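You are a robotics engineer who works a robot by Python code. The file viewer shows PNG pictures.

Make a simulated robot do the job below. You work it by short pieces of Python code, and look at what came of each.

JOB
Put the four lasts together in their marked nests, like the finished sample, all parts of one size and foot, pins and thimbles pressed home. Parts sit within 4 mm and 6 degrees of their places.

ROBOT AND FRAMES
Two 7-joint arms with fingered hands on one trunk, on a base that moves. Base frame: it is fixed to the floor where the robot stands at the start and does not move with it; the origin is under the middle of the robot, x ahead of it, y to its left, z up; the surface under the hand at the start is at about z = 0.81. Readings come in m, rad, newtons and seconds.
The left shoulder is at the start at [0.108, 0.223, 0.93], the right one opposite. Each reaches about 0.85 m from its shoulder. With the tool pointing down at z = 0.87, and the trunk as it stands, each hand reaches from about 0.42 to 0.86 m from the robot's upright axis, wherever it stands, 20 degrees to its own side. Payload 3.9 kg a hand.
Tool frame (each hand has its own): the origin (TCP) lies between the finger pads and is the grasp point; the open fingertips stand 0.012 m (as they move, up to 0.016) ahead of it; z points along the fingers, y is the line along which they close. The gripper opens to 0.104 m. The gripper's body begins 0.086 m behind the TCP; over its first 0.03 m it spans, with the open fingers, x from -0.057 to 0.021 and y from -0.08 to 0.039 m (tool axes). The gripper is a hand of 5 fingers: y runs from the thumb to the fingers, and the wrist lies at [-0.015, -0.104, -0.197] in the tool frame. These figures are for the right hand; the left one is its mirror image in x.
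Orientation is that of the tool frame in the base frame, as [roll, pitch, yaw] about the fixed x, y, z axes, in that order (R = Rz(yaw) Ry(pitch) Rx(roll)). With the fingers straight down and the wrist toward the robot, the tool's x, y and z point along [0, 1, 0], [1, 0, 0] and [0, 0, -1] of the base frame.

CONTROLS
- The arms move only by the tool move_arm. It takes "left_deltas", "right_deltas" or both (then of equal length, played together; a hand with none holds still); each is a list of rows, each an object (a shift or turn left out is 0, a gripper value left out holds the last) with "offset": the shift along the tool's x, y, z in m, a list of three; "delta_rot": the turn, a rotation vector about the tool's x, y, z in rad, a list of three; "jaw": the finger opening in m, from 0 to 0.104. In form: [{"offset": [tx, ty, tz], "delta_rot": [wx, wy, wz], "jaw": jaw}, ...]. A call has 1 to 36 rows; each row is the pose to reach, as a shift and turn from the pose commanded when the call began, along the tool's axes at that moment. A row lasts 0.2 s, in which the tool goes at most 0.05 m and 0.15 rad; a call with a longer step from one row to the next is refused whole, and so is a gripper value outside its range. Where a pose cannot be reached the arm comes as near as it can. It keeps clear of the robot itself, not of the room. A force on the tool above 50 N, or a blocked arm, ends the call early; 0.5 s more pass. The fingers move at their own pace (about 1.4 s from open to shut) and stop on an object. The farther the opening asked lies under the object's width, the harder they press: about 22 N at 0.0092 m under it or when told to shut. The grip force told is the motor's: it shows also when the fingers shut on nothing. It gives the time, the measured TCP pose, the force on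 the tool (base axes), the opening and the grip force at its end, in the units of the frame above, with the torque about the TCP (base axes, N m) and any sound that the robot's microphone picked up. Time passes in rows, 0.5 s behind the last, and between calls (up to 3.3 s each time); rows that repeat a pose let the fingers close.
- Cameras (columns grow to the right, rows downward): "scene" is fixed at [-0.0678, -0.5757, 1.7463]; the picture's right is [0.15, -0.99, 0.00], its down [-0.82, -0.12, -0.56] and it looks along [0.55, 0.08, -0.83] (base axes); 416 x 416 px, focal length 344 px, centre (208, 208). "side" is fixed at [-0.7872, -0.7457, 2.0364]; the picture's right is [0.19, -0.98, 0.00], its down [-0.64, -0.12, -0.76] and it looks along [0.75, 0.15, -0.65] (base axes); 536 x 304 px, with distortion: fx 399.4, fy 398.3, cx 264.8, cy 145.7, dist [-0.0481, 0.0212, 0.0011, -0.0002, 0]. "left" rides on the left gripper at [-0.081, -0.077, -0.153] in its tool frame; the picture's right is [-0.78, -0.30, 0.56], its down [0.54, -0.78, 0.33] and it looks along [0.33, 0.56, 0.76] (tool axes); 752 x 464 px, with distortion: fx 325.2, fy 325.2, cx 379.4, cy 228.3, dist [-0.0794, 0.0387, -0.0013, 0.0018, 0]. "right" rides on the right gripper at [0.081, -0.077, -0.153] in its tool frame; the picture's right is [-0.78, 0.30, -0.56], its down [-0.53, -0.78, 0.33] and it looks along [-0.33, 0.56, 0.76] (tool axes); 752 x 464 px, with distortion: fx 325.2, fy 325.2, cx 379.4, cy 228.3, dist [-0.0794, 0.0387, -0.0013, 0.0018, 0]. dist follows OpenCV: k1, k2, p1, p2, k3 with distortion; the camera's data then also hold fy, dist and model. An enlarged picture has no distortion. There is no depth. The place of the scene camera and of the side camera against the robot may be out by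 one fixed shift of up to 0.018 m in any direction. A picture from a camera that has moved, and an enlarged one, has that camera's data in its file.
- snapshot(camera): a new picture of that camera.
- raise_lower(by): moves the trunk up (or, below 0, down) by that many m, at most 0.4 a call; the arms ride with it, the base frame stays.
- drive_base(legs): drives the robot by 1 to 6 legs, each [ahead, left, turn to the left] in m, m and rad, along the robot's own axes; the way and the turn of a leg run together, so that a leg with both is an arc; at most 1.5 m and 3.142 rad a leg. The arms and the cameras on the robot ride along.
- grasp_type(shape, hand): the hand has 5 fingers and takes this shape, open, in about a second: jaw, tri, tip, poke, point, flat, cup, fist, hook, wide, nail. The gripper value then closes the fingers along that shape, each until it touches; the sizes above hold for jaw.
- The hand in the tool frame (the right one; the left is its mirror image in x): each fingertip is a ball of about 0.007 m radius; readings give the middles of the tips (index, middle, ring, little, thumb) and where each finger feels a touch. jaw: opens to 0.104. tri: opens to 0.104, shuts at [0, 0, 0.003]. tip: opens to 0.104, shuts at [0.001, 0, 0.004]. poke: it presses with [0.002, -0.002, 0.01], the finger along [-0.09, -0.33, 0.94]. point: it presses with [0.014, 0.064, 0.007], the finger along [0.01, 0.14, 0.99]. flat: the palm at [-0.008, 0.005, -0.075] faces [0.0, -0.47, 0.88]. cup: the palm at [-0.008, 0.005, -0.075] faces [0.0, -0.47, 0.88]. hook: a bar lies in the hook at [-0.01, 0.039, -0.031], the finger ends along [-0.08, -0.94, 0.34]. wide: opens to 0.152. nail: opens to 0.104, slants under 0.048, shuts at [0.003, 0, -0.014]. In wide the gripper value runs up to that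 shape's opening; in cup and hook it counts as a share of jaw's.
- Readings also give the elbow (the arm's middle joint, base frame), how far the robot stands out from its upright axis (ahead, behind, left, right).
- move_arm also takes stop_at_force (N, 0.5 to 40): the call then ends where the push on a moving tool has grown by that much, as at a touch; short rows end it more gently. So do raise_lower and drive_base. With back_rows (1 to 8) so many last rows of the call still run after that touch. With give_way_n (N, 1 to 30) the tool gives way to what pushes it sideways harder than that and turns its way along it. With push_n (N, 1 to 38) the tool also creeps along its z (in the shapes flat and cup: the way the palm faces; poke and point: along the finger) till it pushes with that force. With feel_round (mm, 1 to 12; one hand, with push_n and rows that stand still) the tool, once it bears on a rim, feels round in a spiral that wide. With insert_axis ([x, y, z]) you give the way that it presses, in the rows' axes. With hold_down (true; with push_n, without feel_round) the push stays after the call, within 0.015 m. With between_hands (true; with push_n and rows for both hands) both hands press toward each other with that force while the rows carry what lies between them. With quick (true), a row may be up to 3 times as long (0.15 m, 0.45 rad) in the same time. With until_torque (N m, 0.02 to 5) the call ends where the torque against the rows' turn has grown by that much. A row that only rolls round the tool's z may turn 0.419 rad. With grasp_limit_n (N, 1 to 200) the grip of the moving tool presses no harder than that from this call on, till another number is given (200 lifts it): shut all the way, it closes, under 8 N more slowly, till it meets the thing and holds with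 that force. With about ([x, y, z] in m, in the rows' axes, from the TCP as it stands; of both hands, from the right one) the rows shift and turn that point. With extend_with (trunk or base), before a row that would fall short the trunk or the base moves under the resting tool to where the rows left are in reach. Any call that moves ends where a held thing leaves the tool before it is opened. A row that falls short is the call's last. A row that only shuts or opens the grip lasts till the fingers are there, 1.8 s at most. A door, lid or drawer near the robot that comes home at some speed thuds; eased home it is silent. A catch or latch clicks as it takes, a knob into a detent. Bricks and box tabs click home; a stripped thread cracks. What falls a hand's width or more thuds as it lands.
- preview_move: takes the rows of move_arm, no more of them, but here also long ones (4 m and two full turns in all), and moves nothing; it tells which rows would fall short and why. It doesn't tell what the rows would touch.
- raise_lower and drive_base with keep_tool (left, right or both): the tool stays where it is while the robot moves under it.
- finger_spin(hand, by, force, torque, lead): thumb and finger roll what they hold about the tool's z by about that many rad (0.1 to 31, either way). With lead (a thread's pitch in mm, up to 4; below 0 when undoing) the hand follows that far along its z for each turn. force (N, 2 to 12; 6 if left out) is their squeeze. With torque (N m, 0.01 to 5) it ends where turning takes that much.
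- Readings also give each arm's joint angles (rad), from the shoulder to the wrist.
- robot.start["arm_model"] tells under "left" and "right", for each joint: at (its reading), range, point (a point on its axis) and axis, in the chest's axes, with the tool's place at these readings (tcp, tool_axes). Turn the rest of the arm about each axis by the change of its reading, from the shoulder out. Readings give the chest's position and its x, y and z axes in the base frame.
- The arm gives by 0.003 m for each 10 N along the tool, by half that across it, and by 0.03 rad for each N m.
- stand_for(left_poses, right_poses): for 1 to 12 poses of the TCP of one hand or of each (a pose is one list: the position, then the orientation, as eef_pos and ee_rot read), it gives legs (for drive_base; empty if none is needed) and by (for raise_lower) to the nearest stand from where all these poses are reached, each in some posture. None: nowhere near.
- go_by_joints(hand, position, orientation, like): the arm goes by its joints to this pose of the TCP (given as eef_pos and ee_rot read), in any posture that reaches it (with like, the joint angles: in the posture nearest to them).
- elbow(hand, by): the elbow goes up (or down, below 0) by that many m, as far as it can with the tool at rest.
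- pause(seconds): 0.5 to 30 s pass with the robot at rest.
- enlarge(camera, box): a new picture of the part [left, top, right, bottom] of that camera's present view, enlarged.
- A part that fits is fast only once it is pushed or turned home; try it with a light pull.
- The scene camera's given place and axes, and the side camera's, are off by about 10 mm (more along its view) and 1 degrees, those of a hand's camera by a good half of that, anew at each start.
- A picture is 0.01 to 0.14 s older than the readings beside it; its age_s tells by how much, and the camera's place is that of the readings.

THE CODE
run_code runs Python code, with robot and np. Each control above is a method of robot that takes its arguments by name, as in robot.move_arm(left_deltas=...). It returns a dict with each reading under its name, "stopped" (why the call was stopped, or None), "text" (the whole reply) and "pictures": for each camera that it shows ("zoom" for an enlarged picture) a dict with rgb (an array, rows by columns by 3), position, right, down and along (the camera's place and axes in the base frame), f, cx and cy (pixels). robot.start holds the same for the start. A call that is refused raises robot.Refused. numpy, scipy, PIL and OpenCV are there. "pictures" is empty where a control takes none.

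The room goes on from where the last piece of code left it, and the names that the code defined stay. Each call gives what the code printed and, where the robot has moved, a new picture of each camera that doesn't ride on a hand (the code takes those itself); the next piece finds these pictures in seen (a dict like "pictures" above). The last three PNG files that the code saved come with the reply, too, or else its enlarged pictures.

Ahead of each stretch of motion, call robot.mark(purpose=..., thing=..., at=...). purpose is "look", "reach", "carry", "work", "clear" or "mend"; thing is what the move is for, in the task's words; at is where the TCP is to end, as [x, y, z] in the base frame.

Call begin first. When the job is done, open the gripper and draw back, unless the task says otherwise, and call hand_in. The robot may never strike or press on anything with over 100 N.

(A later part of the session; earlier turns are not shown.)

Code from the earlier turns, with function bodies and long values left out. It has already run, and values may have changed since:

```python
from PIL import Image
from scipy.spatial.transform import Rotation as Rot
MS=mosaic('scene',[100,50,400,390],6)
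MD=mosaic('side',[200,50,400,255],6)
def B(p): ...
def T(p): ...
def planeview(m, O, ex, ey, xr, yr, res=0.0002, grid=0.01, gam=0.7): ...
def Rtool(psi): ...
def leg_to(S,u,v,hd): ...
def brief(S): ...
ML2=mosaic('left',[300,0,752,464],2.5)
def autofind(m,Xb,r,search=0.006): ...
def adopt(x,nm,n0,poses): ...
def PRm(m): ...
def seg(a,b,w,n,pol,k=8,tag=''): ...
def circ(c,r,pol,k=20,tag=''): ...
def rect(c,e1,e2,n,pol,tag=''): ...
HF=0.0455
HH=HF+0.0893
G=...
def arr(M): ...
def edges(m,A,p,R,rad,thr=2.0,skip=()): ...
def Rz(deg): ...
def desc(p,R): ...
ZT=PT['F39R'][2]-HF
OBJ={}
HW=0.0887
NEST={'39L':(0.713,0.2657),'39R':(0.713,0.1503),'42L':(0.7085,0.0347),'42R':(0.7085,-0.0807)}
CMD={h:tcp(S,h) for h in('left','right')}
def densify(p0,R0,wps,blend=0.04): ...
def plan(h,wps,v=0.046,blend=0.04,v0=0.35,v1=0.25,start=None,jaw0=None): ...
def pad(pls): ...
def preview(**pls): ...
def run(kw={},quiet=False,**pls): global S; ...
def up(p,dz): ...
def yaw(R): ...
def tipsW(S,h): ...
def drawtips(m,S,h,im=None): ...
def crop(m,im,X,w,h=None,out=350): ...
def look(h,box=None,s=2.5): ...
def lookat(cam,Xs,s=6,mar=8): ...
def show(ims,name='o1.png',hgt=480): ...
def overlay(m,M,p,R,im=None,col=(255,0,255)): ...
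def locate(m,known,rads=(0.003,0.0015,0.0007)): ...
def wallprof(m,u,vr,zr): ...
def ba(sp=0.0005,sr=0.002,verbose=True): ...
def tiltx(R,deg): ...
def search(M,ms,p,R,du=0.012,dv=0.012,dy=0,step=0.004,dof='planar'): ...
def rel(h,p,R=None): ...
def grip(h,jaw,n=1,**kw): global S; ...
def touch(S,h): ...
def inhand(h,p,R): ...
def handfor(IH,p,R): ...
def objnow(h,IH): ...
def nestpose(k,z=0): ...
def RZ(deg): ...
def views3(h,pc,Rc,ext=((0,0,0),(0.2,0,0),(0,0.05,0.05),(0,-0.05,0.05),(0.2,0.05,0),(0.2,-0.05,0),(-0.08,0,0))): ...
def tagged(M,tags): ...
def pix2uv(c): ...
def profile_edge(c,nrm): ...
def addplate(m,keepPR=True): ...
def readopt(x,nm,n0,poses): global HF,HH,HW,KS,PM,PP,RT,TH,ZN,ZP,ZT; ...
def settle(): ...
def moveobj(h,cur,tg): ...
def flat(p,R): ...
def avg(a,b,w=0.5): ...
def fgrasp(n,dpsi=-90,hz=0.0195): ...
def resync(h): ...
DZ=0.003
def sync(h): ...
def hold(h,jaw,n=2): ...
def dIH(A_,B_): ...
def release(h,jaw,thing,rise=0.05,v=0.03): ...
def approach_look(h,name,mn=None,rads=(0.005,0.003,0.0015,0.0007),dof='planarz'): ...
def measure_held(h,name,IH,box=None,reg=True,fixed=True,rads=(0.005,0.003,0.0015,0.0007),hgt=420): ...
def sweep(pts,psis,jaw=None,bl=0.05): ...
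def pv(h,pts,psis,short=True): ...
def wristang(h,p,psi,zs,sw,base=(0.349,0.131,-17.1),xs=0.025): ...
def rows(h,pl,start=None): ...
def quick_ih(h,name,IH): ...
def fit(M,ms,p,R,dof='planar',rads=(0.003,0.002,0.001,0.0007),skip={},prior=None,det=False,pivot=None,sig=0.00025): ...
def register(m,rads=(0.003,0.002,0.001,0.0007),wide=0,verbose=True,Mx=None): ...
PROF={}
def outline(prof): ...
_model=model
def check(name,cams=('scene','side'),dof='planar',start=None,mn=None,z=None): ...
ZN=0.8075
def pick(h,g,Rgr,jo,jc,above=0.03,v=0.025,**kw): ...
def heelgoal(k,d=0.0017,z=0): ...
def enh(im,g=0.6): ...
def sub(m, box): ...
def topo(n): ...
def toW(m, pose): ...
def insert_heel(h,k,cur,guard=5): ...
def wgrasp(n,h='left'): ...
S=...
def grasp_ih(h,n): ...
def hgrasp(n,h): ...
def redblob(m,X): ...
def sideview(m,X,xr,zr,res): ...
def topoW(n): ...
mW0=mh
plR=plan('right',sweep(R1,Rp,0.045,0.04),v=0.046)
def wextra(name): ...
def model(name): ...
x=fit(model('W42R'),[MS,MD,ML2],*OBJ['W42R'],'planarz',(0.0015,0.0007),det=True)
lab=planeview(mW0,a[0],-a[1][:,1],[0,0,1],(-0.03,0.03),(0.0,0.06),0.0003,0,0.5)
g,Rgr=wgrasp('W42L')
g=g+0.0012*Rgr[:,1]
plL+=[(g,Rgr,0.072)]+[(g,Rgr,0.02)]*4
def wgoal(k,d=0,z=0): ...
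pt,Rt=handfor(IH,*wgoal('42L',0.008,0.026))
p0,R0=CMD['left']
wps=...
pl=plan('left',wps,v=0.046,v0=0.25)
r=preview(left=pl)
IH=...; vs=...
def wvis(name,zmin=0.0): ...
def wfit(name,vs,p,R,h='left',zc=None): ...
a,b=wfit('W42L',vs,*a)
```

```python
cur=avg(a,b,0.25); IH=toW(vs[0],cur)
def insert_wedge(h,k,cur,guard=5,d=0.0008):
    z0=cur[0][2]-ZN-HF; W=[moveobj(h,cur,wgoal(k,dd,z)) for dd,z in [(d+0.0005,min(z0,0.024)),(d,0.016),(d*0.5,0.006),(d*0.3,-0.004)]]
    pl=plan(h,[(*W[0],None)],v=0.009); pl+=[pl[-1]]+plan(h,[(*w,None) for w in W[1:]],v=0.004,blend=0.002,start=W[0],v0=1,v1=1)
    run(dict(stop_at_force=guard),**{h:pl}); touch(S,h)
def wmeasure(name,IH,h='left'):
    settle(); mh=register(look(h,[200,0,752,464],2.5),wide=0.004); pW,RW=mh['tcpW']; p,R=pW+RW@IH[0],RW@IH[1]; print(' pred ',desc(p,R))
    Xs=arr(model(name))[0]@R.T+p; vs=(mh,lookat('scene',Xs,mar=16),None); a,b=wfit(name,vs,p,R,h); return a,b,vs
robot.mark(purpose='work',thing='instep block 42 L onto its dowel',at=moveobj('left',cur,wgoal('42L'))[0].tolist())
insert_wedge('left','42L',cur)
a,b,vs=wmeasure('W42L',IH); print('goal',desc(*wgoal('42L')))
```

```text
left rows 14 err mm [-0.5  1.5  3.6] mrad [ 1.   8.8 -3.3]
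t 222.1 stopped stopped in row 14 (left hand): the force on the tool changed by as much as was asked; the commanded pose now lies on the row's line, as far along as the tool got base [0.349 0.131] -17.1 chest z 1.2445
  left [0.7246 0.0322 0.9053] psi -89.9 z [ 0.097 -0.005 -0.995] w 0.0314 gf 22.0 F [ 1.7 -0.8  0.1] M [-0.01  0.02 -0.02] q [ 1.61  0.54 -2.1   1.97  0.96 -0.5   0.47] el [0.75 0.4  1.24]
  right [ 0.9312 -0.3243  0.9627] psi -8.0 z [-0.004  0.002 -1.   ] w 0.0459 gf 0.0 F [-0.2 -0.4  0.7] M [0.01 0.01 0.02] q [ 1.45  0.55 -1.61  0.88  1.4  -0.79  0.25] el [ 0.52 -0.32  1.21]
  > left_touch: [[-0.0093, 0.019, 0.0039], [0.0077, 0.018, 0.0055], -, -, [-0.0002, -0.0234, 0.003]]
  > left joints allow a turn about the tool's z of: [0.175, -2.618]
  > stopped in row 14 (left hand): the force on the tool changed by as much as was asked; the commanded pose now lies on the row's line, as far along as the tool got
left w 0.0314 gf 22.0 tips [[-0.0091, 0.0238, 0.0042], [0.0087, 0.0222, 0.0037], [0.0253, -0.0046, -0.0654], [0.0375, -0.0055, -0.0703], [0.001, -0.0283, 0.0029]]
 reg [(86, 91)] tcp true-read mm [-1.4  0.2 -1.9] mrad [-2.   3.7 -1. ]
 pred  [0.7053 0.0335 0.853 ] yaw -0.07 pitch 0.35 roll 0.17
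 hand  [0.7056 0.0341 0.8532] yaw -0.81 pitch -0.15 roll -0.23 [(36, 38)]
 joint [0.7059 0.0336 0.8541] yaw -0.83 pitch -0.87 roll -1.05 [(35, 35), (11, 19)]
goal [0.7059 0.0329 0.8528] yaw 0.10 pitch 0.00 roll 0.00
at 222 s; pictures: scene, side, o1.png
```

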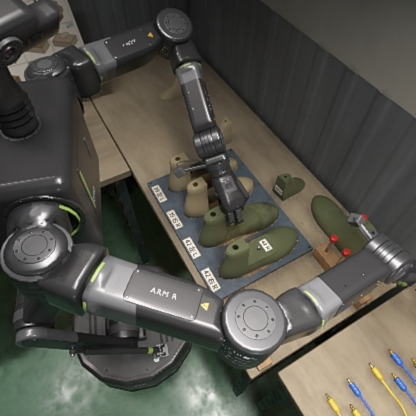

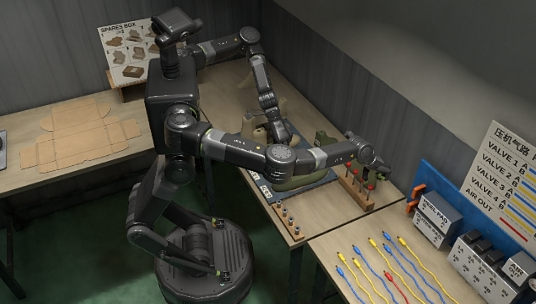

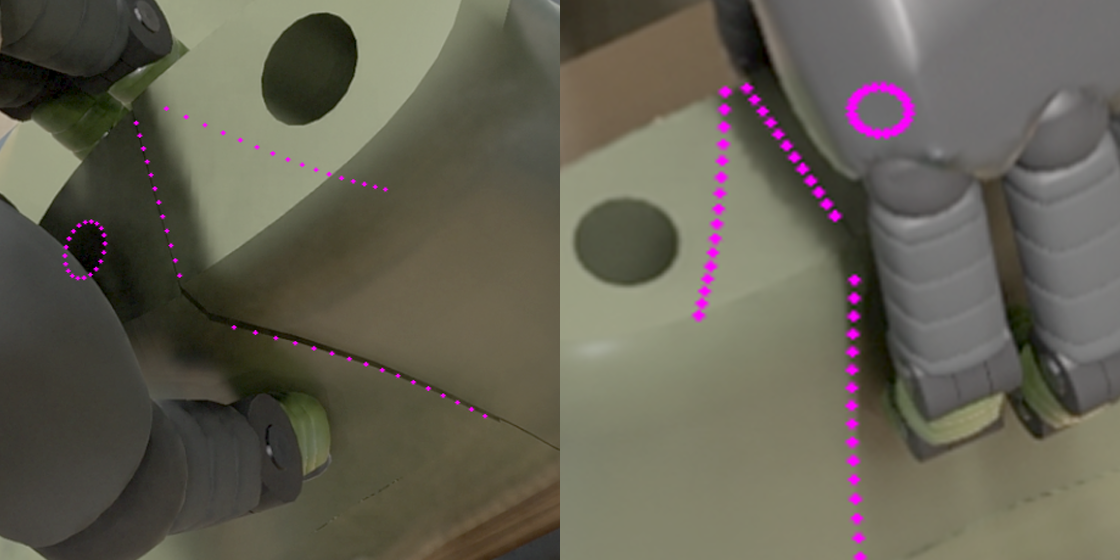

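```python
def wgrasp(n,h='left'):
    p,R=OBJ[n]; Rg_=Rtool(yaw(R)-90); return p+R@[0.021 if '42' in n else 0.0195,0,0]+[0,0,ZT-p[2]+0.046+DZ]+0.0012*Rg_[:,1],Rg_
release('left',0.066,'instep block 42 L',0.07); sync('left')
g,Rgr=wgrasp('W42R'); gq=T(g); q=T(CMD['left'][0]); ps=yaw(OBJ['W42R'][1])-90; print(gq,ps)
pl=plan('left',sweep([(q[0]+0.03,q[1],0.99),(gq[0]-0.01,gq[1],0.965),(gq[0],gq[1],0.92)],[-89,ps,ps],0.072,0.04),v=0.044,v0=0.6)
print(pv('left',[(gq[0],gq[1],0.92),tuple(gq),(gq[0],gq[1],0.95),(0.76,-0.083,0.96),(0.727,-0.083,0.9)],[ps,ps,ps,-90,-90]))
robot.mark(purpose='reach',thing='instep block 42 R',at=g.tolist())
run(left=pl); a,mh=approach_look('left','W42R')
Mt=[s for s in model('W42L') if s[5] in('hole','top')]
def checkW(k):
    p,R=wgoal(k); M=[s for s in model('W'+k) if s[5]=='hole']; Xs=arr(M)[0]@R.T+p; ms=[lookat(c,Xs,mar=14) for c in('scene','side')]
    x=fit(M,ms,p,R,'planar',(0.003,0.0015,0.0007),prior=(0.005,0.002)); hx=G[int(k[:2])]['hx']; e=(x[0]+x[1]@[hx,0,HW]-(p+R@[hx,0,HW]))
    print('block',k,'hole off forepart hole by mm',np.round(T(e)*1000,2),x[2]); return x[0]+x[1]@[hx,0,HW],ms
HOLE={}; HOLE['42L'],_=checkW('42L'); OBJ['H42L'],_=check('H42L')
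```

```text
[0.9697 0.0762 0.8469] -85.12719650531535
every row is in reach
left rows 9 err mm [2.4 1.4 0.4] mrad [-4.2 -4.4  7. ]
t 227.1 stopped None base [0.349 0.131] -17.1 chest z 1.2459
  left [0.972  0.0776 0.9204] psi -84.7 z [ 0.004 -0.004 -1.   ] w 0.0721 gf 0.0 F [0.7 0.1 0.3] M [-0.03 -0.01  0.01] q [ 1.43  0.45 -1.75  0.92  2.15 -0.85 -0.98] el [0.75 0.37 1.2 ]
  right [ 0.9311 -0.3242  0.9631] psi -8.0 z [-0.004  0.002 -1.   ] w 0.0459 gf 0.1 F [0.8 0.4 0.3] M [ 0.   -0.01  0.  ] q [ 1.45  0.55 -1.61  0.89  1.4  -0.79  0.26] el [ 0.52 -0.32  1.21]
  > left joints allow a turn about the tool's z of: [0.349, -0.349]
W42R hand [0.9505 0.075  0.7976] yaw 4.80 pitch 0.00 roll 0.00 [(107, 107)] was [0.9486 0.0756 0.7976] yaw 4.87 pitch 0.00 roll 0.00
block 42L hole off forepart hole by mm [-0.33  1.56  0.  ] [(20, 20), (15, 20)]
H42L [0.7051 0.0335 0.8075] yaw 0.16 pitch 0.00 roll 0.00 [(66, 70), (24, 36)]
at 227 s; pictures: scene, side, o1.png
```

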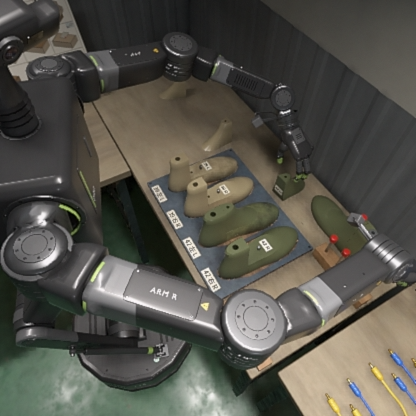

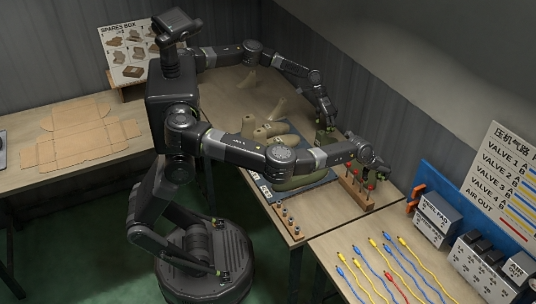

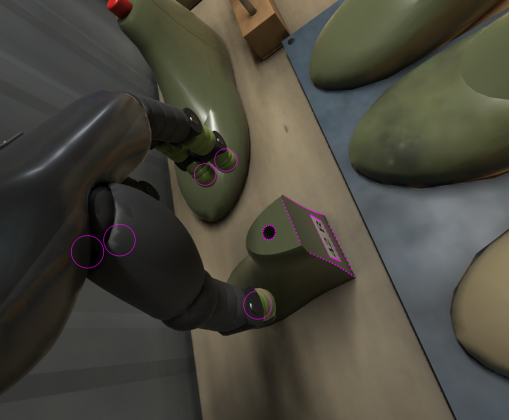

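```python
def wgoal(k,d=0,z=0):
    p,R=OBJ['F'+k]; return p+R@[d,0,HF+0.0005+z],R
def sag(IH,deg):
    Q=Rot.from_rotvec(IH[1][:,1]*np.radians(deg)).as_matrix(); return Q@IH[0],Q@IH[1]
def grasp_ihW(n,mn=None):
    M=model(mn or n); settle(); mg=look('left',[200,120,620,464],2.5)
    a=fit(M,[mg],*OBJ[n],'planarz',(0.004,0.003,0.0015,0.0007),prior=(0.003,0.05)); print('hand',desc(*a[:2]),a[2]); return a[:2],mg
OBJ['W42R']=(np.r_[a[0][:2],ZT],a[1]); g,Rgr=wgrasp('W42R'); sync('left')
pick('left',g,Rgr,0.072,0.02,above=0.045)
a,mg=grasp_ihW('W42R'); IH=sag(inhand('left',*a),4)
if not S['stopped'] and 0.026<S['left_grip_width']<0.04 and np.linalg.norm(a[0]-OBJ['W42R'][0])<0.007:
    pt,Rt=handfor(IH,*wgoal('42R',0.008,0.026)); p0,R0=CMD['left']; print(T(pt))
    wps=[(up(p0,0.085),R0,None,0.04),(B([0.85,-0.03,0.955]),Rt,None,0.05),(up(pt,0.022)+B([0.012,0,0]),Rt,None,0.02),(pt,Rt,None)]
    pl=plan('left',wps,v=0.044,v0=0.25); r=preview(left=pl)
    if 'would fall' not in r['text']:
        robot.mark(purpose='carry',thing='instep block 42 R',at=handfor(IH,*wgoal('42R'))[0].tolist())
        run(left=pl); touch(S,'left'); a,b,vs=wmeasure('W42R',IH); print('goal',desc(*wgoal('42R')))
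```

```text
t 231.0 stopped None base [0.349 0.131] -17.1 chest z 1.2459
  left [0.9711 0.0772 0.8474] psi -85.2 z [-0.002  0.001 -1.   ] w 0.0329 gf 22.8 F [ 0.5  0.2 -0.7] M [-0.05 -0.04  0.  ] q [ 1.29  0.36 -1.72  0.72  2.2  -0.83 -1.15] el [0.74 0.34 1.15]
  right [ 0.9313 -0.3241  0.963 ] psi -8.0 z [-0.004  0.002 -1.   ] w 0.0459 gf 0.1 F [ 0.7 -0.4  0.4] M [ 0.02 -0.02 -0.03] q [ 1.44  0.55 -1.61  0.89  1.4  -0.79  0.25] el [ 0.52 -0.32  1.21]
  > left_mean force: [0.21, 0.02, 0.2]
  > left_touch: [[-0.0088, 0.02, 0.0041], [0.0055, 0.021, 0.0092], -, -, [-0.0006, -0.0226, 0.0029]]
  > right_mean force: [0.0, -0.08, 0.09]
  > left joints allow a turn about the tool's z of: [0.175, -0.349]
left w 0.0329 gf 22.8 tips [[-0.0094, 0.0248, 0.0042], [0.008, 0.0237, 0.0036], [0.025, -0.0065, -0.064], [0.0373, -0.0061, -0.0701], [0.0001, -0.0257, 0.003]]
hand [0.9494 0.0771 0.7986] yaw 3.78 pitch 0.00 roll 0.00 [(92, 97)]
[ 0.735  -0.084   0.9281]
preview {'left': 11} every row is in reach
left fingertips at the last pose, as now bent (base frame): [[0.356, -0.64, 0.923], [0.368, -0.653, 0.924], [0.399, -0.644, 0.994], [0.406, -0.653, 1.0], [0.402, -0.615, 0.925]]
left rows 11 err mm [-4.1  0.1  1.1] mrad [ 6.1  3.9 -5.2]
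t 233.7 stopped None base [0.349 0.131] -17.1 chest z 1.2463
  left [ 0.7308 -0.0839  0.9292] psi -88.9 z [ 0.064  0.008 -0.998] w 0.0323 gf 21.7 F [ 0.1 -0.2 -3.1] M [ 0.02  0.01 -0.01] q [ 1.67  0.19 -2.06  1.66  1.3  -0.48  0.4 ] el [0.75 0.29 1.27]
  right [ 0.9311 -0.3246  0.9626] psi -8.0 z [-0.004  0.002 -1.   ] w 0.0459 gf 0.0 F [-0.1 -0.1  0.6] M [ 0.01 -0.03 -0.03] q [ 1.44  0.55 -1.61  0.88  1.4  -0.79  0.25] el [ 0.53 -0.31  1.21]
  > left_touch: [[-0.0095, 0.0212, 0.0046], [0.0046, 0.0198, 0.0082], -, -, [-0.0016, -0.0219, 0.0031]]
  > left joints allow a turn about the tool's z of: [0.0, -2.793]
left w 0.0323 gf 21.7 tips [[-0.0094, 0.0248, 0.0042], [0.0082, 0.0236, 0.004], [0.0248, -0.005, -0.065], [0.0373, -0.0061, -0.0701], [0.0001, -0.0257, 0.003]]
 reg [(46, 58)] tcp true-read mm [-0.3  0.8 -0. ] mrad [-2.1  1.   0.6]
 pred  [ 0.7087 -0.0816  0.8805] yaw 0.11 pitch 0.28 roll 0.23
 hand  [ 0.7079 -0.0811  0.8814] yaw 0.30 pitch 1.93 roll 1.29 [(32, 34)]
 joint [ 0.7078 -0.0811  0.8807] yaw 0.17 pitch 2.38 roll 1.67 [(32, 34), (30, 31)]
goal [ 0.7053 -0.0829  0.8533] yaw 0.38 pitch 0.00 roll 0.00
at 234 s; pictures: scene, side, o1.png
```

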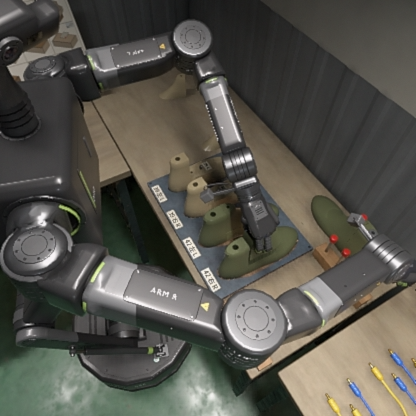

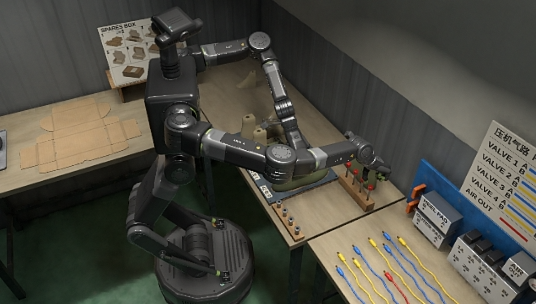

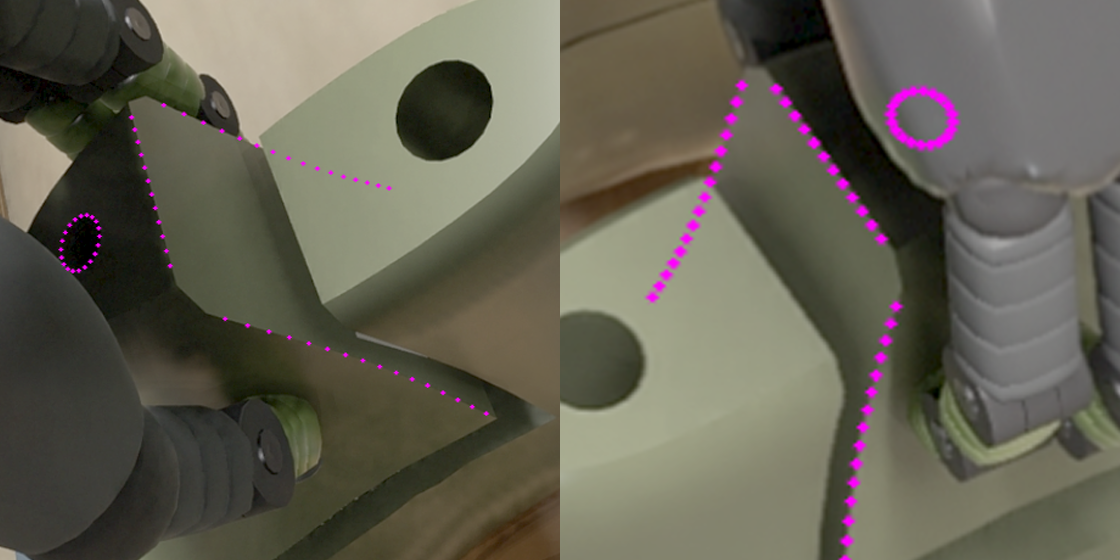

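```python
def heeloff(m,k):
    M=[s for s in model('H'+k) if s[5] in('hole','u')]; p,R=OBJ['H'+k]; x=fit(M,[m],p,R,'planar',(0.002,0.001,0.0007),prior=(0.003,0.01))
    c=np.array([G[int(k[:2])]['tx'],0,HH]); e=x[0]+x[1]@c-(p+R@c); print(' heel seen off by',np.round(T(e)*1000,2),x[2]); return e
e=heeloff(vs[0],'42R')
cur=avg(a,b,0.3); IH=toW(vs[0],cur); cur=(cur[0]-0.5*e,cur[1])
robot.mark(purpose='work',thing='instep block 42 R onto its dowel',at=moveobj('left',cur,wgoal('42R'))[0].tolist())
insert_wedge('left','42R',cur)
a,b,vs=wmeasure('W42R',IH); print('goal',desc(*wgoal('42R'))); e=heeloff(vs[0],'42R')
```

```text
heel seen off by [-0.51 -0.4   0.  ] [(65, 65)]
left rows 12 err mm [-2.5 -0.4  6.8] mrad [ 6.   1.6 -1.9]
t 236.7 stopped stopped in row 12 (left hand): the force on the tool changed by as much as was asked; the commanded pose now lies on the row's line, as far along as the tool got base [0.349 0.131] -17.1 chest z 1.2462
  left [ 0.7281 -0.085   0.9043] psi -88.6 z [ 0.105 -0.019 -0.994] w 0.0324 gf 21.9 F [-1.1 -0.6 -2.3] M [-0.04  0.02 -0.03] q [ 1.58  0.21 -2.05  1.67  1.04 -0.5   0.55] el [0.75 0.29 1.24]
  right [ 0.9311 -0.3246  0.9625] psi -8.0 z [-0.004  0.004 -1.   ] w 0.0459 gf 0.1 F [0.7 0.1 0.7] M [-0.01 -0.01  0.  ] q [ 1.44  0.55 -1.61  0.88  1.4  -0.79  0.25] el [ 0.53 -0.32  1.21]
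  > left_touch: [[-0.0088, 0.021, 0.0042], [0.005, 0.0206, 0.0076], -, -, [-0.0011, -0.0219, 0.0028]]
  > left joints allow a turn about the tool's z of: [0.0, -2.793]
  > stopped in row 12 (left hand): the force on the tool changed by as much as was asked; the commanded pose now lies on the row's line, as far along as the tool got
left w 0.0324 gf 21.9 tips [[-0.0093, 0.0244, 0.0039], [0.0082, 0.0236, 0.004], [0.0248, -0.005, -0.065], [0.0373, -0.0061, -0.0701], [0.0001, -0.0257, 0.003]]
 reg [(41, 53)] tcp true-read mm [-1.   1.5 -2. ] mrad [-1.8  3.2 -0.1]
 pred  [ 0.7063 -0.083   0.8532] yaw 0.52 pitch -0.00 roll 0.00
 hand  [ 0.7058 -0.0831  0.8542] yaw 0.93 pitch -0.70 roll -0.83 [(39, 39)]
 joint [ 0.7049 -0.082   0.8539] yaw 1.23 pitch 0.13 roll 0.28 [(36, 40), (28, 28)]
goal [ 0.7053 -0.0829  0.8533] yaw 0.38 pitch 0.00 roll 0.00
 heel seen off by [-0.16 -0.18  0.  ] [(64, 65)]
at 237 s; pictures: scene, side, o1.png
```

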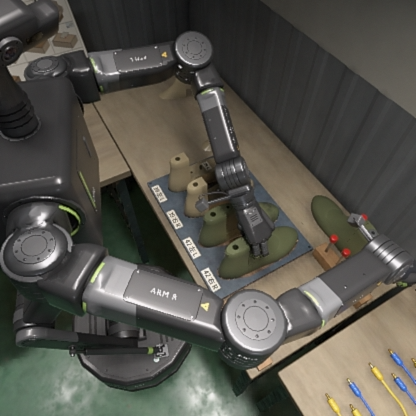

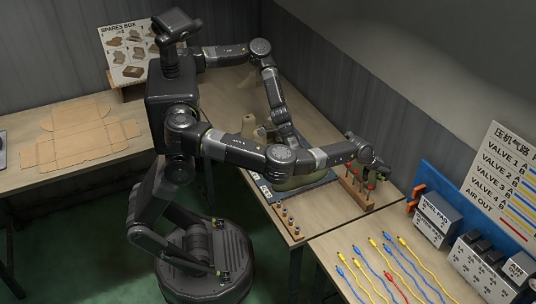

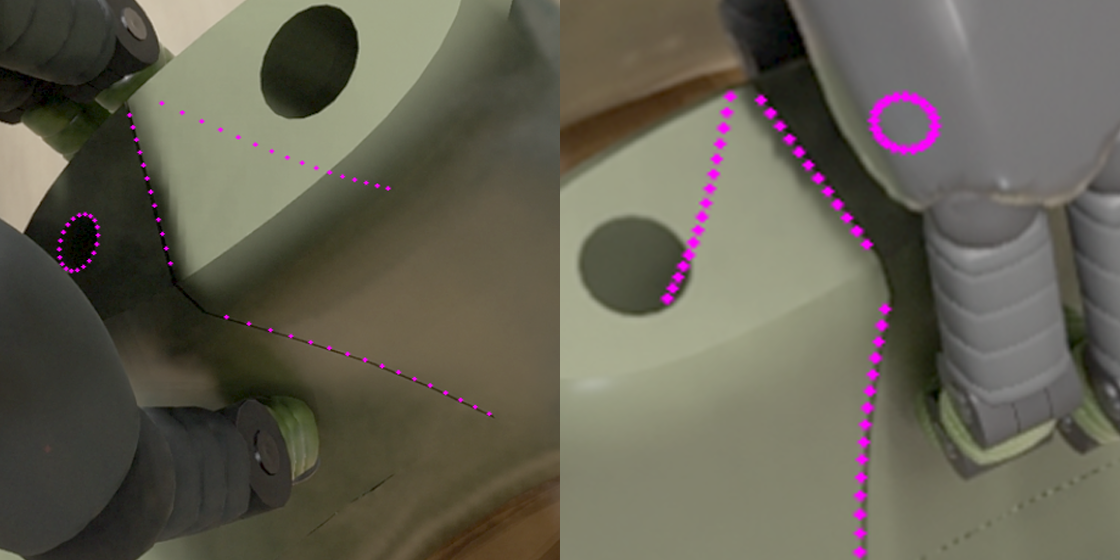

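```python
release('left',0.066,'instep block 42 R',0.07); sync('left')
def wgrasp(n,h='left'):
    p,R=OBJ[n]; Rg_=Rtool(yaw(R)-90); return p+R@[0.019 if '42' in n else 0.0175,0,0]+[0,0,ZT-p[2]+0.046+DZ]+0.0005*Rg_[:,1],Rg_
g,Rgr=wgrasp('WB'); gq=T(g); q=T(CMD['left'][0]); ps=(yaw(OBJ['WB'][1])-90)%360; print(gq,ps)
pts=[(q[0]+0.02,q[1]+0.02,0.995),(0.84,0.15,0.995),(0.91,0.34,0.97),(gq[0],gq[1],0.955),(gq[0],gq[1],0.92)]; pz=[-75,0,65,ps,ps]
print(pv('left',pts+[tuple(gq),(gq[0],gq[1],0.93),(0.88,0.33,0.96),(0.80,0.2,0.965),(0.735,0.148,0.93)],pz+[ps,ps,30,-60,-90]))
pl=plan('left',sweep(pts,pz,0.068,0.04),v=0.047,v0=0.6); r=preview(left=pl)
if 'would fall' not in r['text']:
    robot.mark(purpose='reach',thing='instep block 39',at=g.tolist())
    run(left=pl); a,mh=approach_look('left','WB',mn='W39R')
    for mn in('W39R','W39L'): x=fit(model(mn),[mh],*a,'planarz',(0.0015,0.0007),det=True); print(mn,x[2])
    show([overlay(mh,model('W39R'),*a),planeview(mh,a[0],-a[1][:,1],[0,0,1],(-0.035,0.035),(-0.005,0.095),0.0003,0,0.5)],hgt=400)
    HOLE['42R'],_=checkW('42R')
```

```text
[0.9288 0.3909 0.8469] 93.00534712874389
every row is in reach
preview {'left': 26} every row is in reach
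left fingertips at the last pose, as now bent (base frame): [[0.913, -0.48, 0.916], [0.902, -0.467, 0.916], [0.856, -0.485, 0.976], [0.848, -0.478, 0.982], [0.845, -0.527, 0.917]]
left rows 26 err mm [ 1.8 -1.7  0.2] mrad [-3.6 -0.2 -3. ]
t 246.1 stopped None base [0.349 0.131] -17.1 chest z 1.2478
  left [0.9306 0.3892 0.9202] psi 92.8 z [ 0.    -0.004 -1.   ] w 0.067 gf 0.1 F [0.4 0.4 1.2] M [-0.03  0.01  0.03] q [ 1.56  0.81 -1.96  1.38  1.26 -1.7   2.54] el [0.72 0.48 1.24]
  right [ 0.9304 -0.324   0.9619] psi -8.1 z [-0.005  0.004 -1.   ] w 0.0459 gf 0.1 F [-0.  -0.5  0.6] M [-0.01  0.02  0.04] q [ 1.44  0.55 -1.61  0.88  1.4  -0.79  0.25] el [ 0.52 -0.32  1.21]
  > left joints allow a turn about the tool's z of: [2.094, -0.873]
WB hand [0.9459 0.3895 0.7988] yaw -177.13 pitch 0.00 roll 0.00 [(78, 90)] was [0.9463 0.3913 0.7973] yaw -176.99 pitch 0.00 roll 0.00
     left {'bot': 0.05, 'hole': 0.08, 'laba': 0.03, 'labb': -0.06, 'labc': -0.02, 'labd': 0.06, 'o+1': 0.18, 'o-1': -0.23, 'top': 0.01}
W39R [(78, 90)]
     left {'bot': 0.04, 'hole': 0.08, 'laba': 0.1, 'labb': -0.09, 'labc': -0.0, 'labd': 0.06, 'o+1': -0.05, 'o-1': -0.04, 'top': 0.01}
W39L [(94, 94)]
block 42R hole off forepart hole by mm [ 0.87  0.6  -0.  ] [(20, 20), (6, 7)]
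at 246 s; pictures: scene, side, o1.png
```

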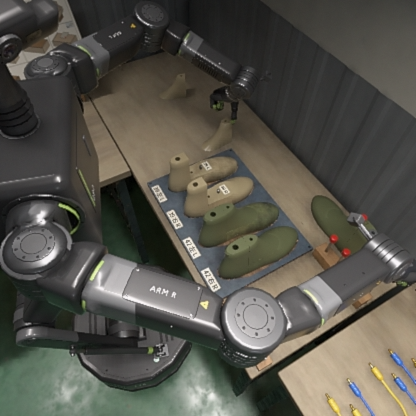

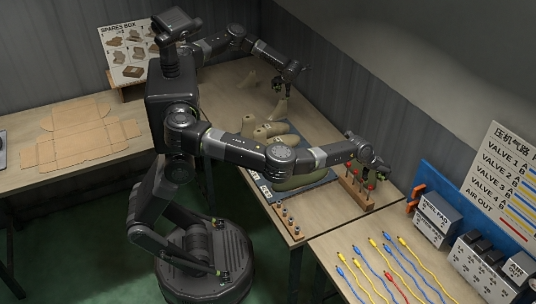

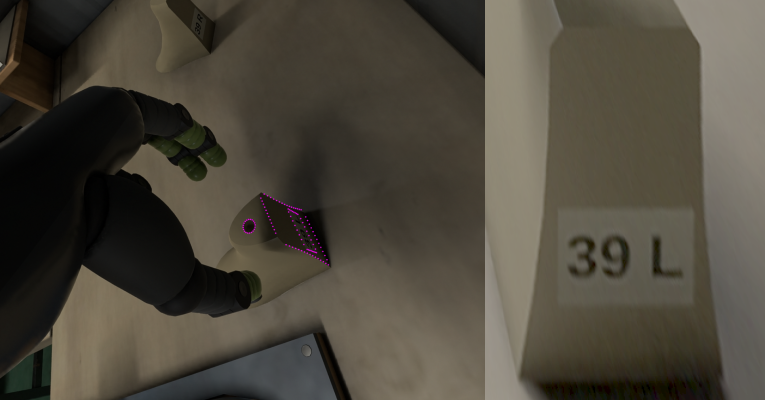

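```python
OBJ['WB']=(np.r_[a[0][:2],ZT],a[1]); g,Rgr=wgrasp('WB'); sync('left')
OBJ['F39L'],_=check('F39L'); OBJ['H39L'],_=check('H39L'); OBJ['F39R'],_=check('F39R'); OBJ['H39R'],_=check('H39R')
pick('left',g,Rgr,0.068,0.02,above=0.045)
a,mg=grasp_ihW('WB','W39L'); IH=sag(inhand('left',*a),4.5)
if not S['stopped'] and 0.024<S['left_grip_width']<0.04 and np.linalg.norm(a[0]-OBJ['WB'][0])<0.007:
    pt,Rt=handfor(IH,*wgoal('39L',0.009,0.026)); p0,R0=CMD['left']; print(T(pt))
    wps=[(up(p0,0.06),R0,None,0.03)]+sweep([(0.895,0.37,0.945),(0.84,0.32,0.958),(0.785,0.277,0.957)],[45,-15,-70])+[(up(pt,0.022)+B([0.015,0,0]),Rt,None,0.02),(pt,Rt,None)]
    pl=plan('left',wps,v=0.047,v0=0.25); r=preview(left=pl)
    if 'would fall' not in r['text']:
        robot.mark(purpose='carry',thing='instep block 39 L',at=handfor(IH,*wgoal('39L'))[0].tolist())
        run(left=pl); touch(S,'left'); a,b,vs=wmeasure('W39L',IH); print('goal',desc(*wgoal('39L'))); e=heeloff(vs[0],'39L')
```

```text
F39L [0.7091 0.2625 0.8075] yaw 0.55 pitch 0.00 roll 0.00 [(52, 52), (38, 42)]
H39L [0.7087 0.2633 0.8075] yaw 1.77 pitch 0.00 roll 0.00 [(73, 74), (71, 72)]
F39R [0.71   0.1483 0.8075] yaw -0.21 pitch 0.00 roll 0.00 [(48, 52), (49, 54)]
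H39R [0.7095 0.1485 0.8075] yaw 0.22 pitch 0.00 roll 0.00 [(90, 91), (92, 95)]
t 249.3 stopped None base [0.349 0.131] -17.1 chest z 1.244
  left [0.9294 0.3899 0.8469] psi 92.9 z [-0.001  0.007 -1.   ] w 0.0308 gf 22.1 F [ 0.5 -0.   0.5] M [ 0.1  -0.   -0.01] q [ 1.43  0.74 -2.    1.26  1.23 -1.57  2.57] el [0.73 0.47 1.2 ]
  right [ 0.9304 -0.324   0.9618] psi -8.0 z [-0.006  0.002 -1.   ] w 0.0459 gf 0.1 F [-0.2  0.5 -0.9] M [ 0.03  0.   -0.01] q [ 1.45  0.55 -1.61  0.88  1.4  -0.79  0.25] el [ 0.52 -0.32  1.21]
  > left_mean force: [0.04, -0.37, 0.41]
  > left_touch: [[-0.0087, 0.0188, 0.0038], [0.0067, 0.0177, 0.0077], -, -, [-0.0012, -0.0212, 0.0028]]
  > right_mean force: [0.2, -0.02, 0.05]
  > left joints allow a turn about the tool's z of: [2.094, -1.222]
left w 0.0308 gf 22.1 tips [[-0.0081, 0.0233, 0.0045], [0.009, 0.0219, 0.0041], [0.0234, -0.0071, -0.0633], [0.0359, -0.0074, -0.0682], [-0.0001, -0.0257, 0.0031]]
hand [0.9464 0.3898 0.7978] yaw -177.20 pitch 0.00 roll 0.00 [(83, 88)]
[0.7351 0.2617 0.9284]
preview {'left': 27} every row is in reach
left fingertips at the last pose, as now bent (base frame): [[0.634, -0.431, 0.924], [0.645, -0.444, 0.925], [0.674, -0.433, 0.993], [0.681, -0.442, 0.999], [0.677, -0.407, 0.925]]
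left rows 27 err mm [-1.   1.5  0.3] mrad [0.1 7.5 0.9]
t 255.1 stopped None base [0.349 0.131] -17.1 chest z 1.2446
  left [0.7341 0.2633 0.9287] psi -89.3 z [ 0.072 -0.006 -0.997] w 0.0303 gf 22.6 F [ 0.5  0.3 -2.9] M [-0.03  0.03 -0.01] q [ 1.69  1.35 -2.14  2.18  1.65 -0.58 -0.63] el [0.61 0.62 1.24]
  right [ 0.9301 -0.3237  0.962 ] psi -7.9 z [-0.004  0.003 -1.   ] w 0.0459 gf 0.1 F [ 0.8 -0.1 -1. ] M [0.02 0.01 0.  ] q [ 1.44  0.55 -1.61  0.88  1.4  -0.79  0.25] el [ 0.52 -0.31  1.21]
  > left_touch: [[-0.0089, 0.0191, 0.0039], [0.0082, 0.0165, 0.0053], -, -, [-0.0013, -0.0207, 0.0026]]
  > left joints allow a turn about the tool's z of: [3.491, -0.175]
left w 0.0303 gf 22.6 tips [[-0.0081, 0.0233, 0.0045], [0.0091, 0.0214, 0.004], [0.0253, -0.0054, -0.0645], [0.0369, -0.0063, -0.0705], [-0.0001, -0.0257, 0.0031]]
 reg [(129, 164)] tcp true-read mm [-1.2  1.  -0.2] mrad [-0.7  2.9 -0.4]
 pred  [0.7155 0.265  0.8796] yaw 0.58 pitch 0.60 roll -0.03
 hand  [0.7153 0.2649 0.8794] yaw 0.83 pitch 1.49 roll 0.59 [(34, 34)]
 joint [0.7149 0.2654 0.8796] yaw 1.00 pitch 1.65 roll 0.92 [(35, 35), (30, 30)]
goal [0.7091 0.2625 0.8533] yaw 0.55 pitch 0.00 roll 0.00
 heel seen off by [ 0.03 -0.22  0.  ] [(62, 64)]
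at 255 s; pictures: scene, side, o1.png
```

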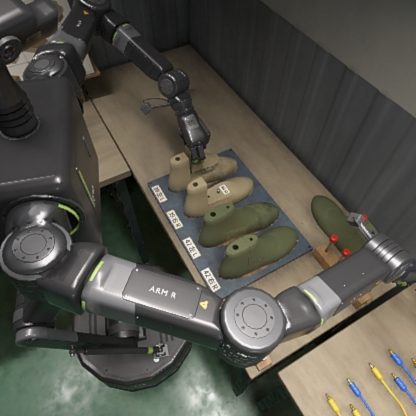

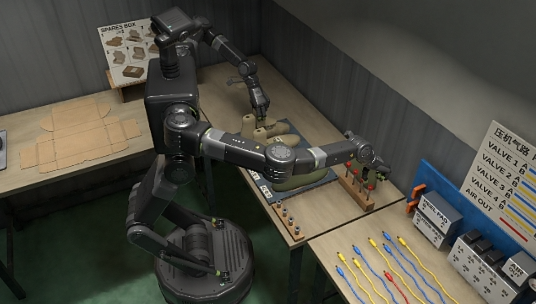

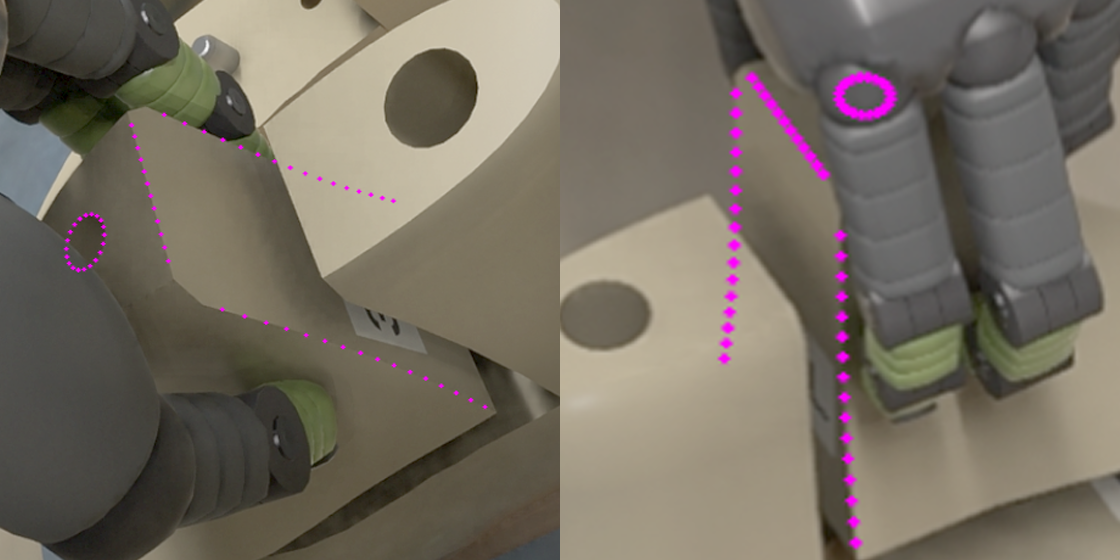

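```python
cur=avg(a,b,0.3); IH=toW(vs[0],cur); cur=(cur[0]-0.5*e,cur[1])
robot.mark(purpose='work',thing='instep block 39 L onto its dowel',at=moveobj('left',cur,wgoal('39L'))[0].tolist())
insert_wedge('left','39L',cur)
a,b,vs=wmeasure('W39L',IH); print('goal',desc(*wgoal('39L'))); e=heeloff(vs[0],'39L')
im=Image.open('o1.png'); im.resize((im.width*2//3,im.height*2//3)).save('o1.png')
```

```text
left rows 11 err mm [1.7 1.6 5.7] mrad [-1.5 -0.4  2.1]
t 258.0 stopped stopped in row 11 (left hand): the force on the tool changed by as much as was asked; the commanded pose now lies on the row's line, as far along as the tool got base [0.349 0.131] -17.1 chest z 1.2446
  left [0.7297 0.261  0.9044] psi -89.6 z [ 0.108 -0.022 -0.994] w 0.0301 gf 22.1 F [-0.8 -0.2 -1.3] M [ 0.01  0.05 -0.01] q [ 1.61  1.34 -2.16  2.18  1.54 -0.47 -0.6 ] el [0.61 0.62 1.24]
  right [ 0.9302 -0.3236  0.9618] psi -7.9 z [-0.005  0.002 -1.   ] w 0.0459 gf 0.1 F [-0.9  0.7  0.3] M [0.03 0.03 0.  ] q [ 1.44  0.54 -1.61  0.88  1.4  -0.79  0.25] el [ 0.52 -0.31  1.21]
  > left_touch: [[-0.0095, 0.0195, 0.0044], [0.0081, 0.0173, 0.0057], -, -, [-0.0014, -0.021, 0.0028]]
  > left joints allow a turn about the tool's z of: [3.665, 0.0]
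  > stopped in row 11 (left hand): the force on the tool changed by as much as was asked; the commanded pose now lies on the row's line, as far along as the tool got
left w 0.0301 gf 22.1 tips [[-0.0081, 0.0233, 0.0045], [0.0091, 0.0214, 0.004], [0.0253, -0.0054, -0.0645], [0.0369, -0.0063, -0.0705], [-0.0012, -0.0264, 0.0027]]
 reg [(118, 145)] tcp true-read mm [-1.5  1.4 -1.1] mrad [ 0.5  7.  -0.7]
 pred  [0.7118 0.2629 0.8538] yaw 0.62 pitch -0.22 roll -0.03
 hand  [0.7118 0.2623 0.8535] yaw 0.90 pitch 0.03 roll 0.01 [(39, 41)]
 joint [0.7105 0.2617 0.851 ] yaw 0.25 pitch 0.77 roll 0.70 [(29, 36), (20, 22)]
goal [0.7091 0.2625 0.8533] yaw 0.55 pitch 0.00 roll 0.00
 heel seen off by [ 0.61 -0.46  0.  ] [(55, 62)]
at 258 s; pictures: scene, side, o1.png
```

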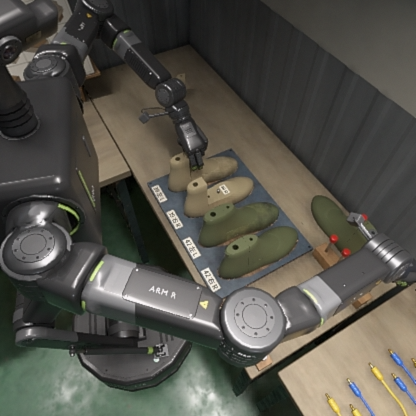

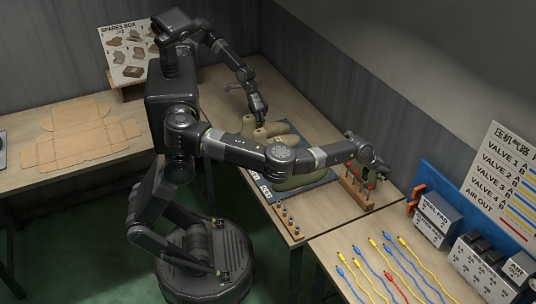

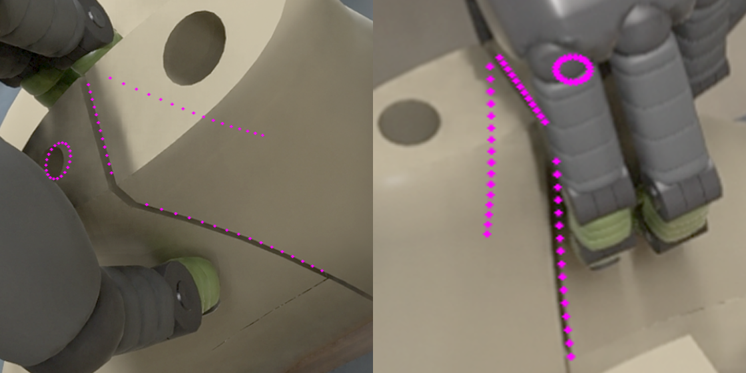

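```python
IH=toW(vs[0],a); p0,R0=CMD['left']
run(left=[(p0+B([-0.001,0,0]),R0,None),(p0+B([-0.0021,0,0]),R0,None)])
a,b,vs=wmeasure('W39L',IH); print('goal',desc(*wgoal('39L'))); e=heeloff(vs[0],'39L')
im=Image.open('o1.png'); im.resize((im.width*2//3,im.height*2//3)).save('o1.png')
```

```text
left rows 2 err mm [-0.1 -0.1 -0.1] mrad [ 0. -1. -1.]
t 258.7 stopped None base [0.349 0.131] -17.1 chest z 1.2446
  left [0.7275 0.2609 0.9043] psi -89.7 z [ 0.109 -0.022 -0.994] w 0.0301 gf 21.9 F [ 1.7 -0.7 -1.3] M [0.02 0.02 0.05] q [ 1.61  1.34 -2.16  2.18  1.52 -0.47 -0.59] el [0.61 0.62 1.24]
  right [ 0.9304 -0.3237  0.9618] psi -8.1 z [-0.005  0.002 -1.   ] w 0.0459 gf 0.0 F [-0.1 -0.3 -0.2] M [-0.04 -0.02  0.01] q [ 1.44  0.55 -1.61  0.88  1.4  -0.79  0.25] el [ 0.52 -0.31  1.21]
  > left_touch: [[-0.0086, 0.0201, 0.0041], [0.0082, 0.0175, 0.0063], -, -, [-0.0003, -0.0209, 0.0035]]
  > left joints allow a turn about the tool's z of: [3.665, 0.0]
 reg [(115, 146)] tcp true-read mm [-0.7  1.1 -0.9] mrad [0.8 6.1 1. ]
 pred  [0.7105 0.2619 0.8536] yaw 0.95 pitch -0.08 roll 0.03
 hand  [0.7124 0.2598 0.8547] yaw 1.15 pitch -1.94 roll -2.16 [(34, 38)]
 joint [0.7087 0.2643 0.8561] yaw 2.40 pitch -0.37 roll 0.36 [(29, 38), (19, 26)]
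goal [0.7091 0.2625 0.8533] yaw 0.55 pitch 0.00 roll 0.00
 heel seen off by [ 0.69 -0.56  0.  ] [(54, 63)]
at 259 s; pictures: scene, side, o1.png
```

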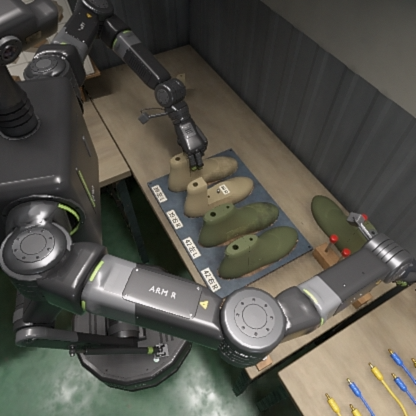

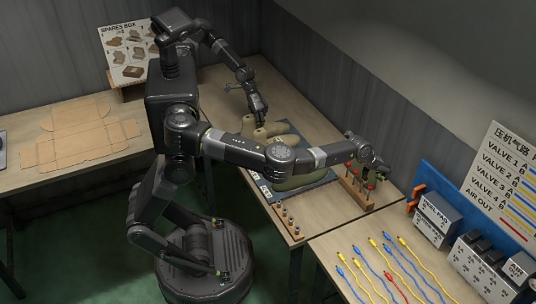

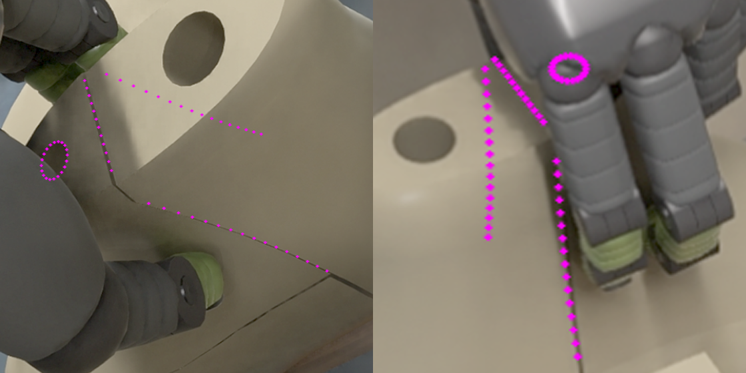

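```python
p0,R0=CMD['left']; run(quiet=True,left=[(up(p0,-0.0008),R0,None)])
release('left',0.062,'instep block 39 L',0.07); sync('left')
g,Rgr=wgrasp('WA'); gq=T(g); q=T(CMD['left'][0]); ps=(yaw(OBJ['WA'][1])-90)%360; print(gq,ps)
pts=[(q[0]+0.01,q[1]+0.03,0.99),(0.82,0.5,0.985),(0.89,0.67,0.965),(gq[0],gq[1],0.95),(gq[0],gq[1],0.92)]; pz=[-80,-10,48,ps,ps]
print(pv('left',pts+[tuple(gq),(gq[0],gq[1],0.92),(0.88,0.55,0.96),(0.84,0.3,0.975),(0.735,0.148,0.93)],pz+[ps,ps,10,-50,-90]))
pl=plan('left',sweep(pts,pz,0.068,0.04),v=0.047,v0=0.6); r=preview(left=pl)
if 'would fall' not in r['text']:
    robot.mark(purpose='reach',thing='instep block 39 R',at=g.tolist())
    run(left=pl); a,mh=approach_look('left','WA',mn='W39R')
    HOLE['39L'],ms_=checkW('39L')
    show([overlay(mh,model('W39R'),*a),planeview(mh,a[0],-a[1][:,1],[0,0,1],(-0.035,0.035),(-0.005,0.095),0.0003,0,0.5),lookat('scene',[B([0.65,0.26,0.81]),B([0.85,0.26,0.85]),B([0.7,0.26,0.95])])],hgt=400)
```

```text
[0.9086 0.7064 0.8469] 63.75705438191275
every row is in reach
preview {'left': 22} every row is in reach
left fingertips at the last pose, as now bent (base frame): [[1.152, -0.291, 0.917], [1.149, -0.275, 0.917], [1.101, -0.267, 0.976], [1.098, -0.257, 0.983], [1.075, -0.298, 0.918]]
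left rows 22 err mm [1.1 0.5 2.3] mrad [ 1.7  4.7 -3.5]
t 267.7 stopped None base [0.349 0.131] -17.1 chest z 1.2471
  left [0.9097 0.7069 0.9223] psi 63.6 z [-0.005  0.002 -1.   ] w 0.068 gf 0.1 F [ 0.3  0.8 -0.2] M [ 0.01 -0.01  0.02] q [ 1.71  1.47 -2.15  1.34  0.97 -1.05  1.59] el [0.57 0.64 1.24]
  right [ 0.9303 -0.3233  0.962 ] psi -8.1 z [-0.004  0.002 -1.   ] w 0.0459 gf 0.1 F [-0.5 -0.1  0.2] M [-0.02 -0.01 -0.02] q [ 1.44  0.54 -1.59  0.87  1.4  -0.79  0.24] el [ 0.53 -0.31  1.21]
  > left joints allow a turn about the tool's z of: [0.873, -1.222]
WA hand [0.9245 0.6988 0.7985] yaw 153.74 pitch 0.00 roll 0.00 [(106, 107)] was [0.9241 0.6982 0.7974] yaw 153.76 pitch 0.00 roll 0.00
block 39L hole off forepart hole by mm [-0.12 -0.16  0.  ] [(20, 20), (20, 20)]
at 268 s; pictures: scene, side, o1.png
```

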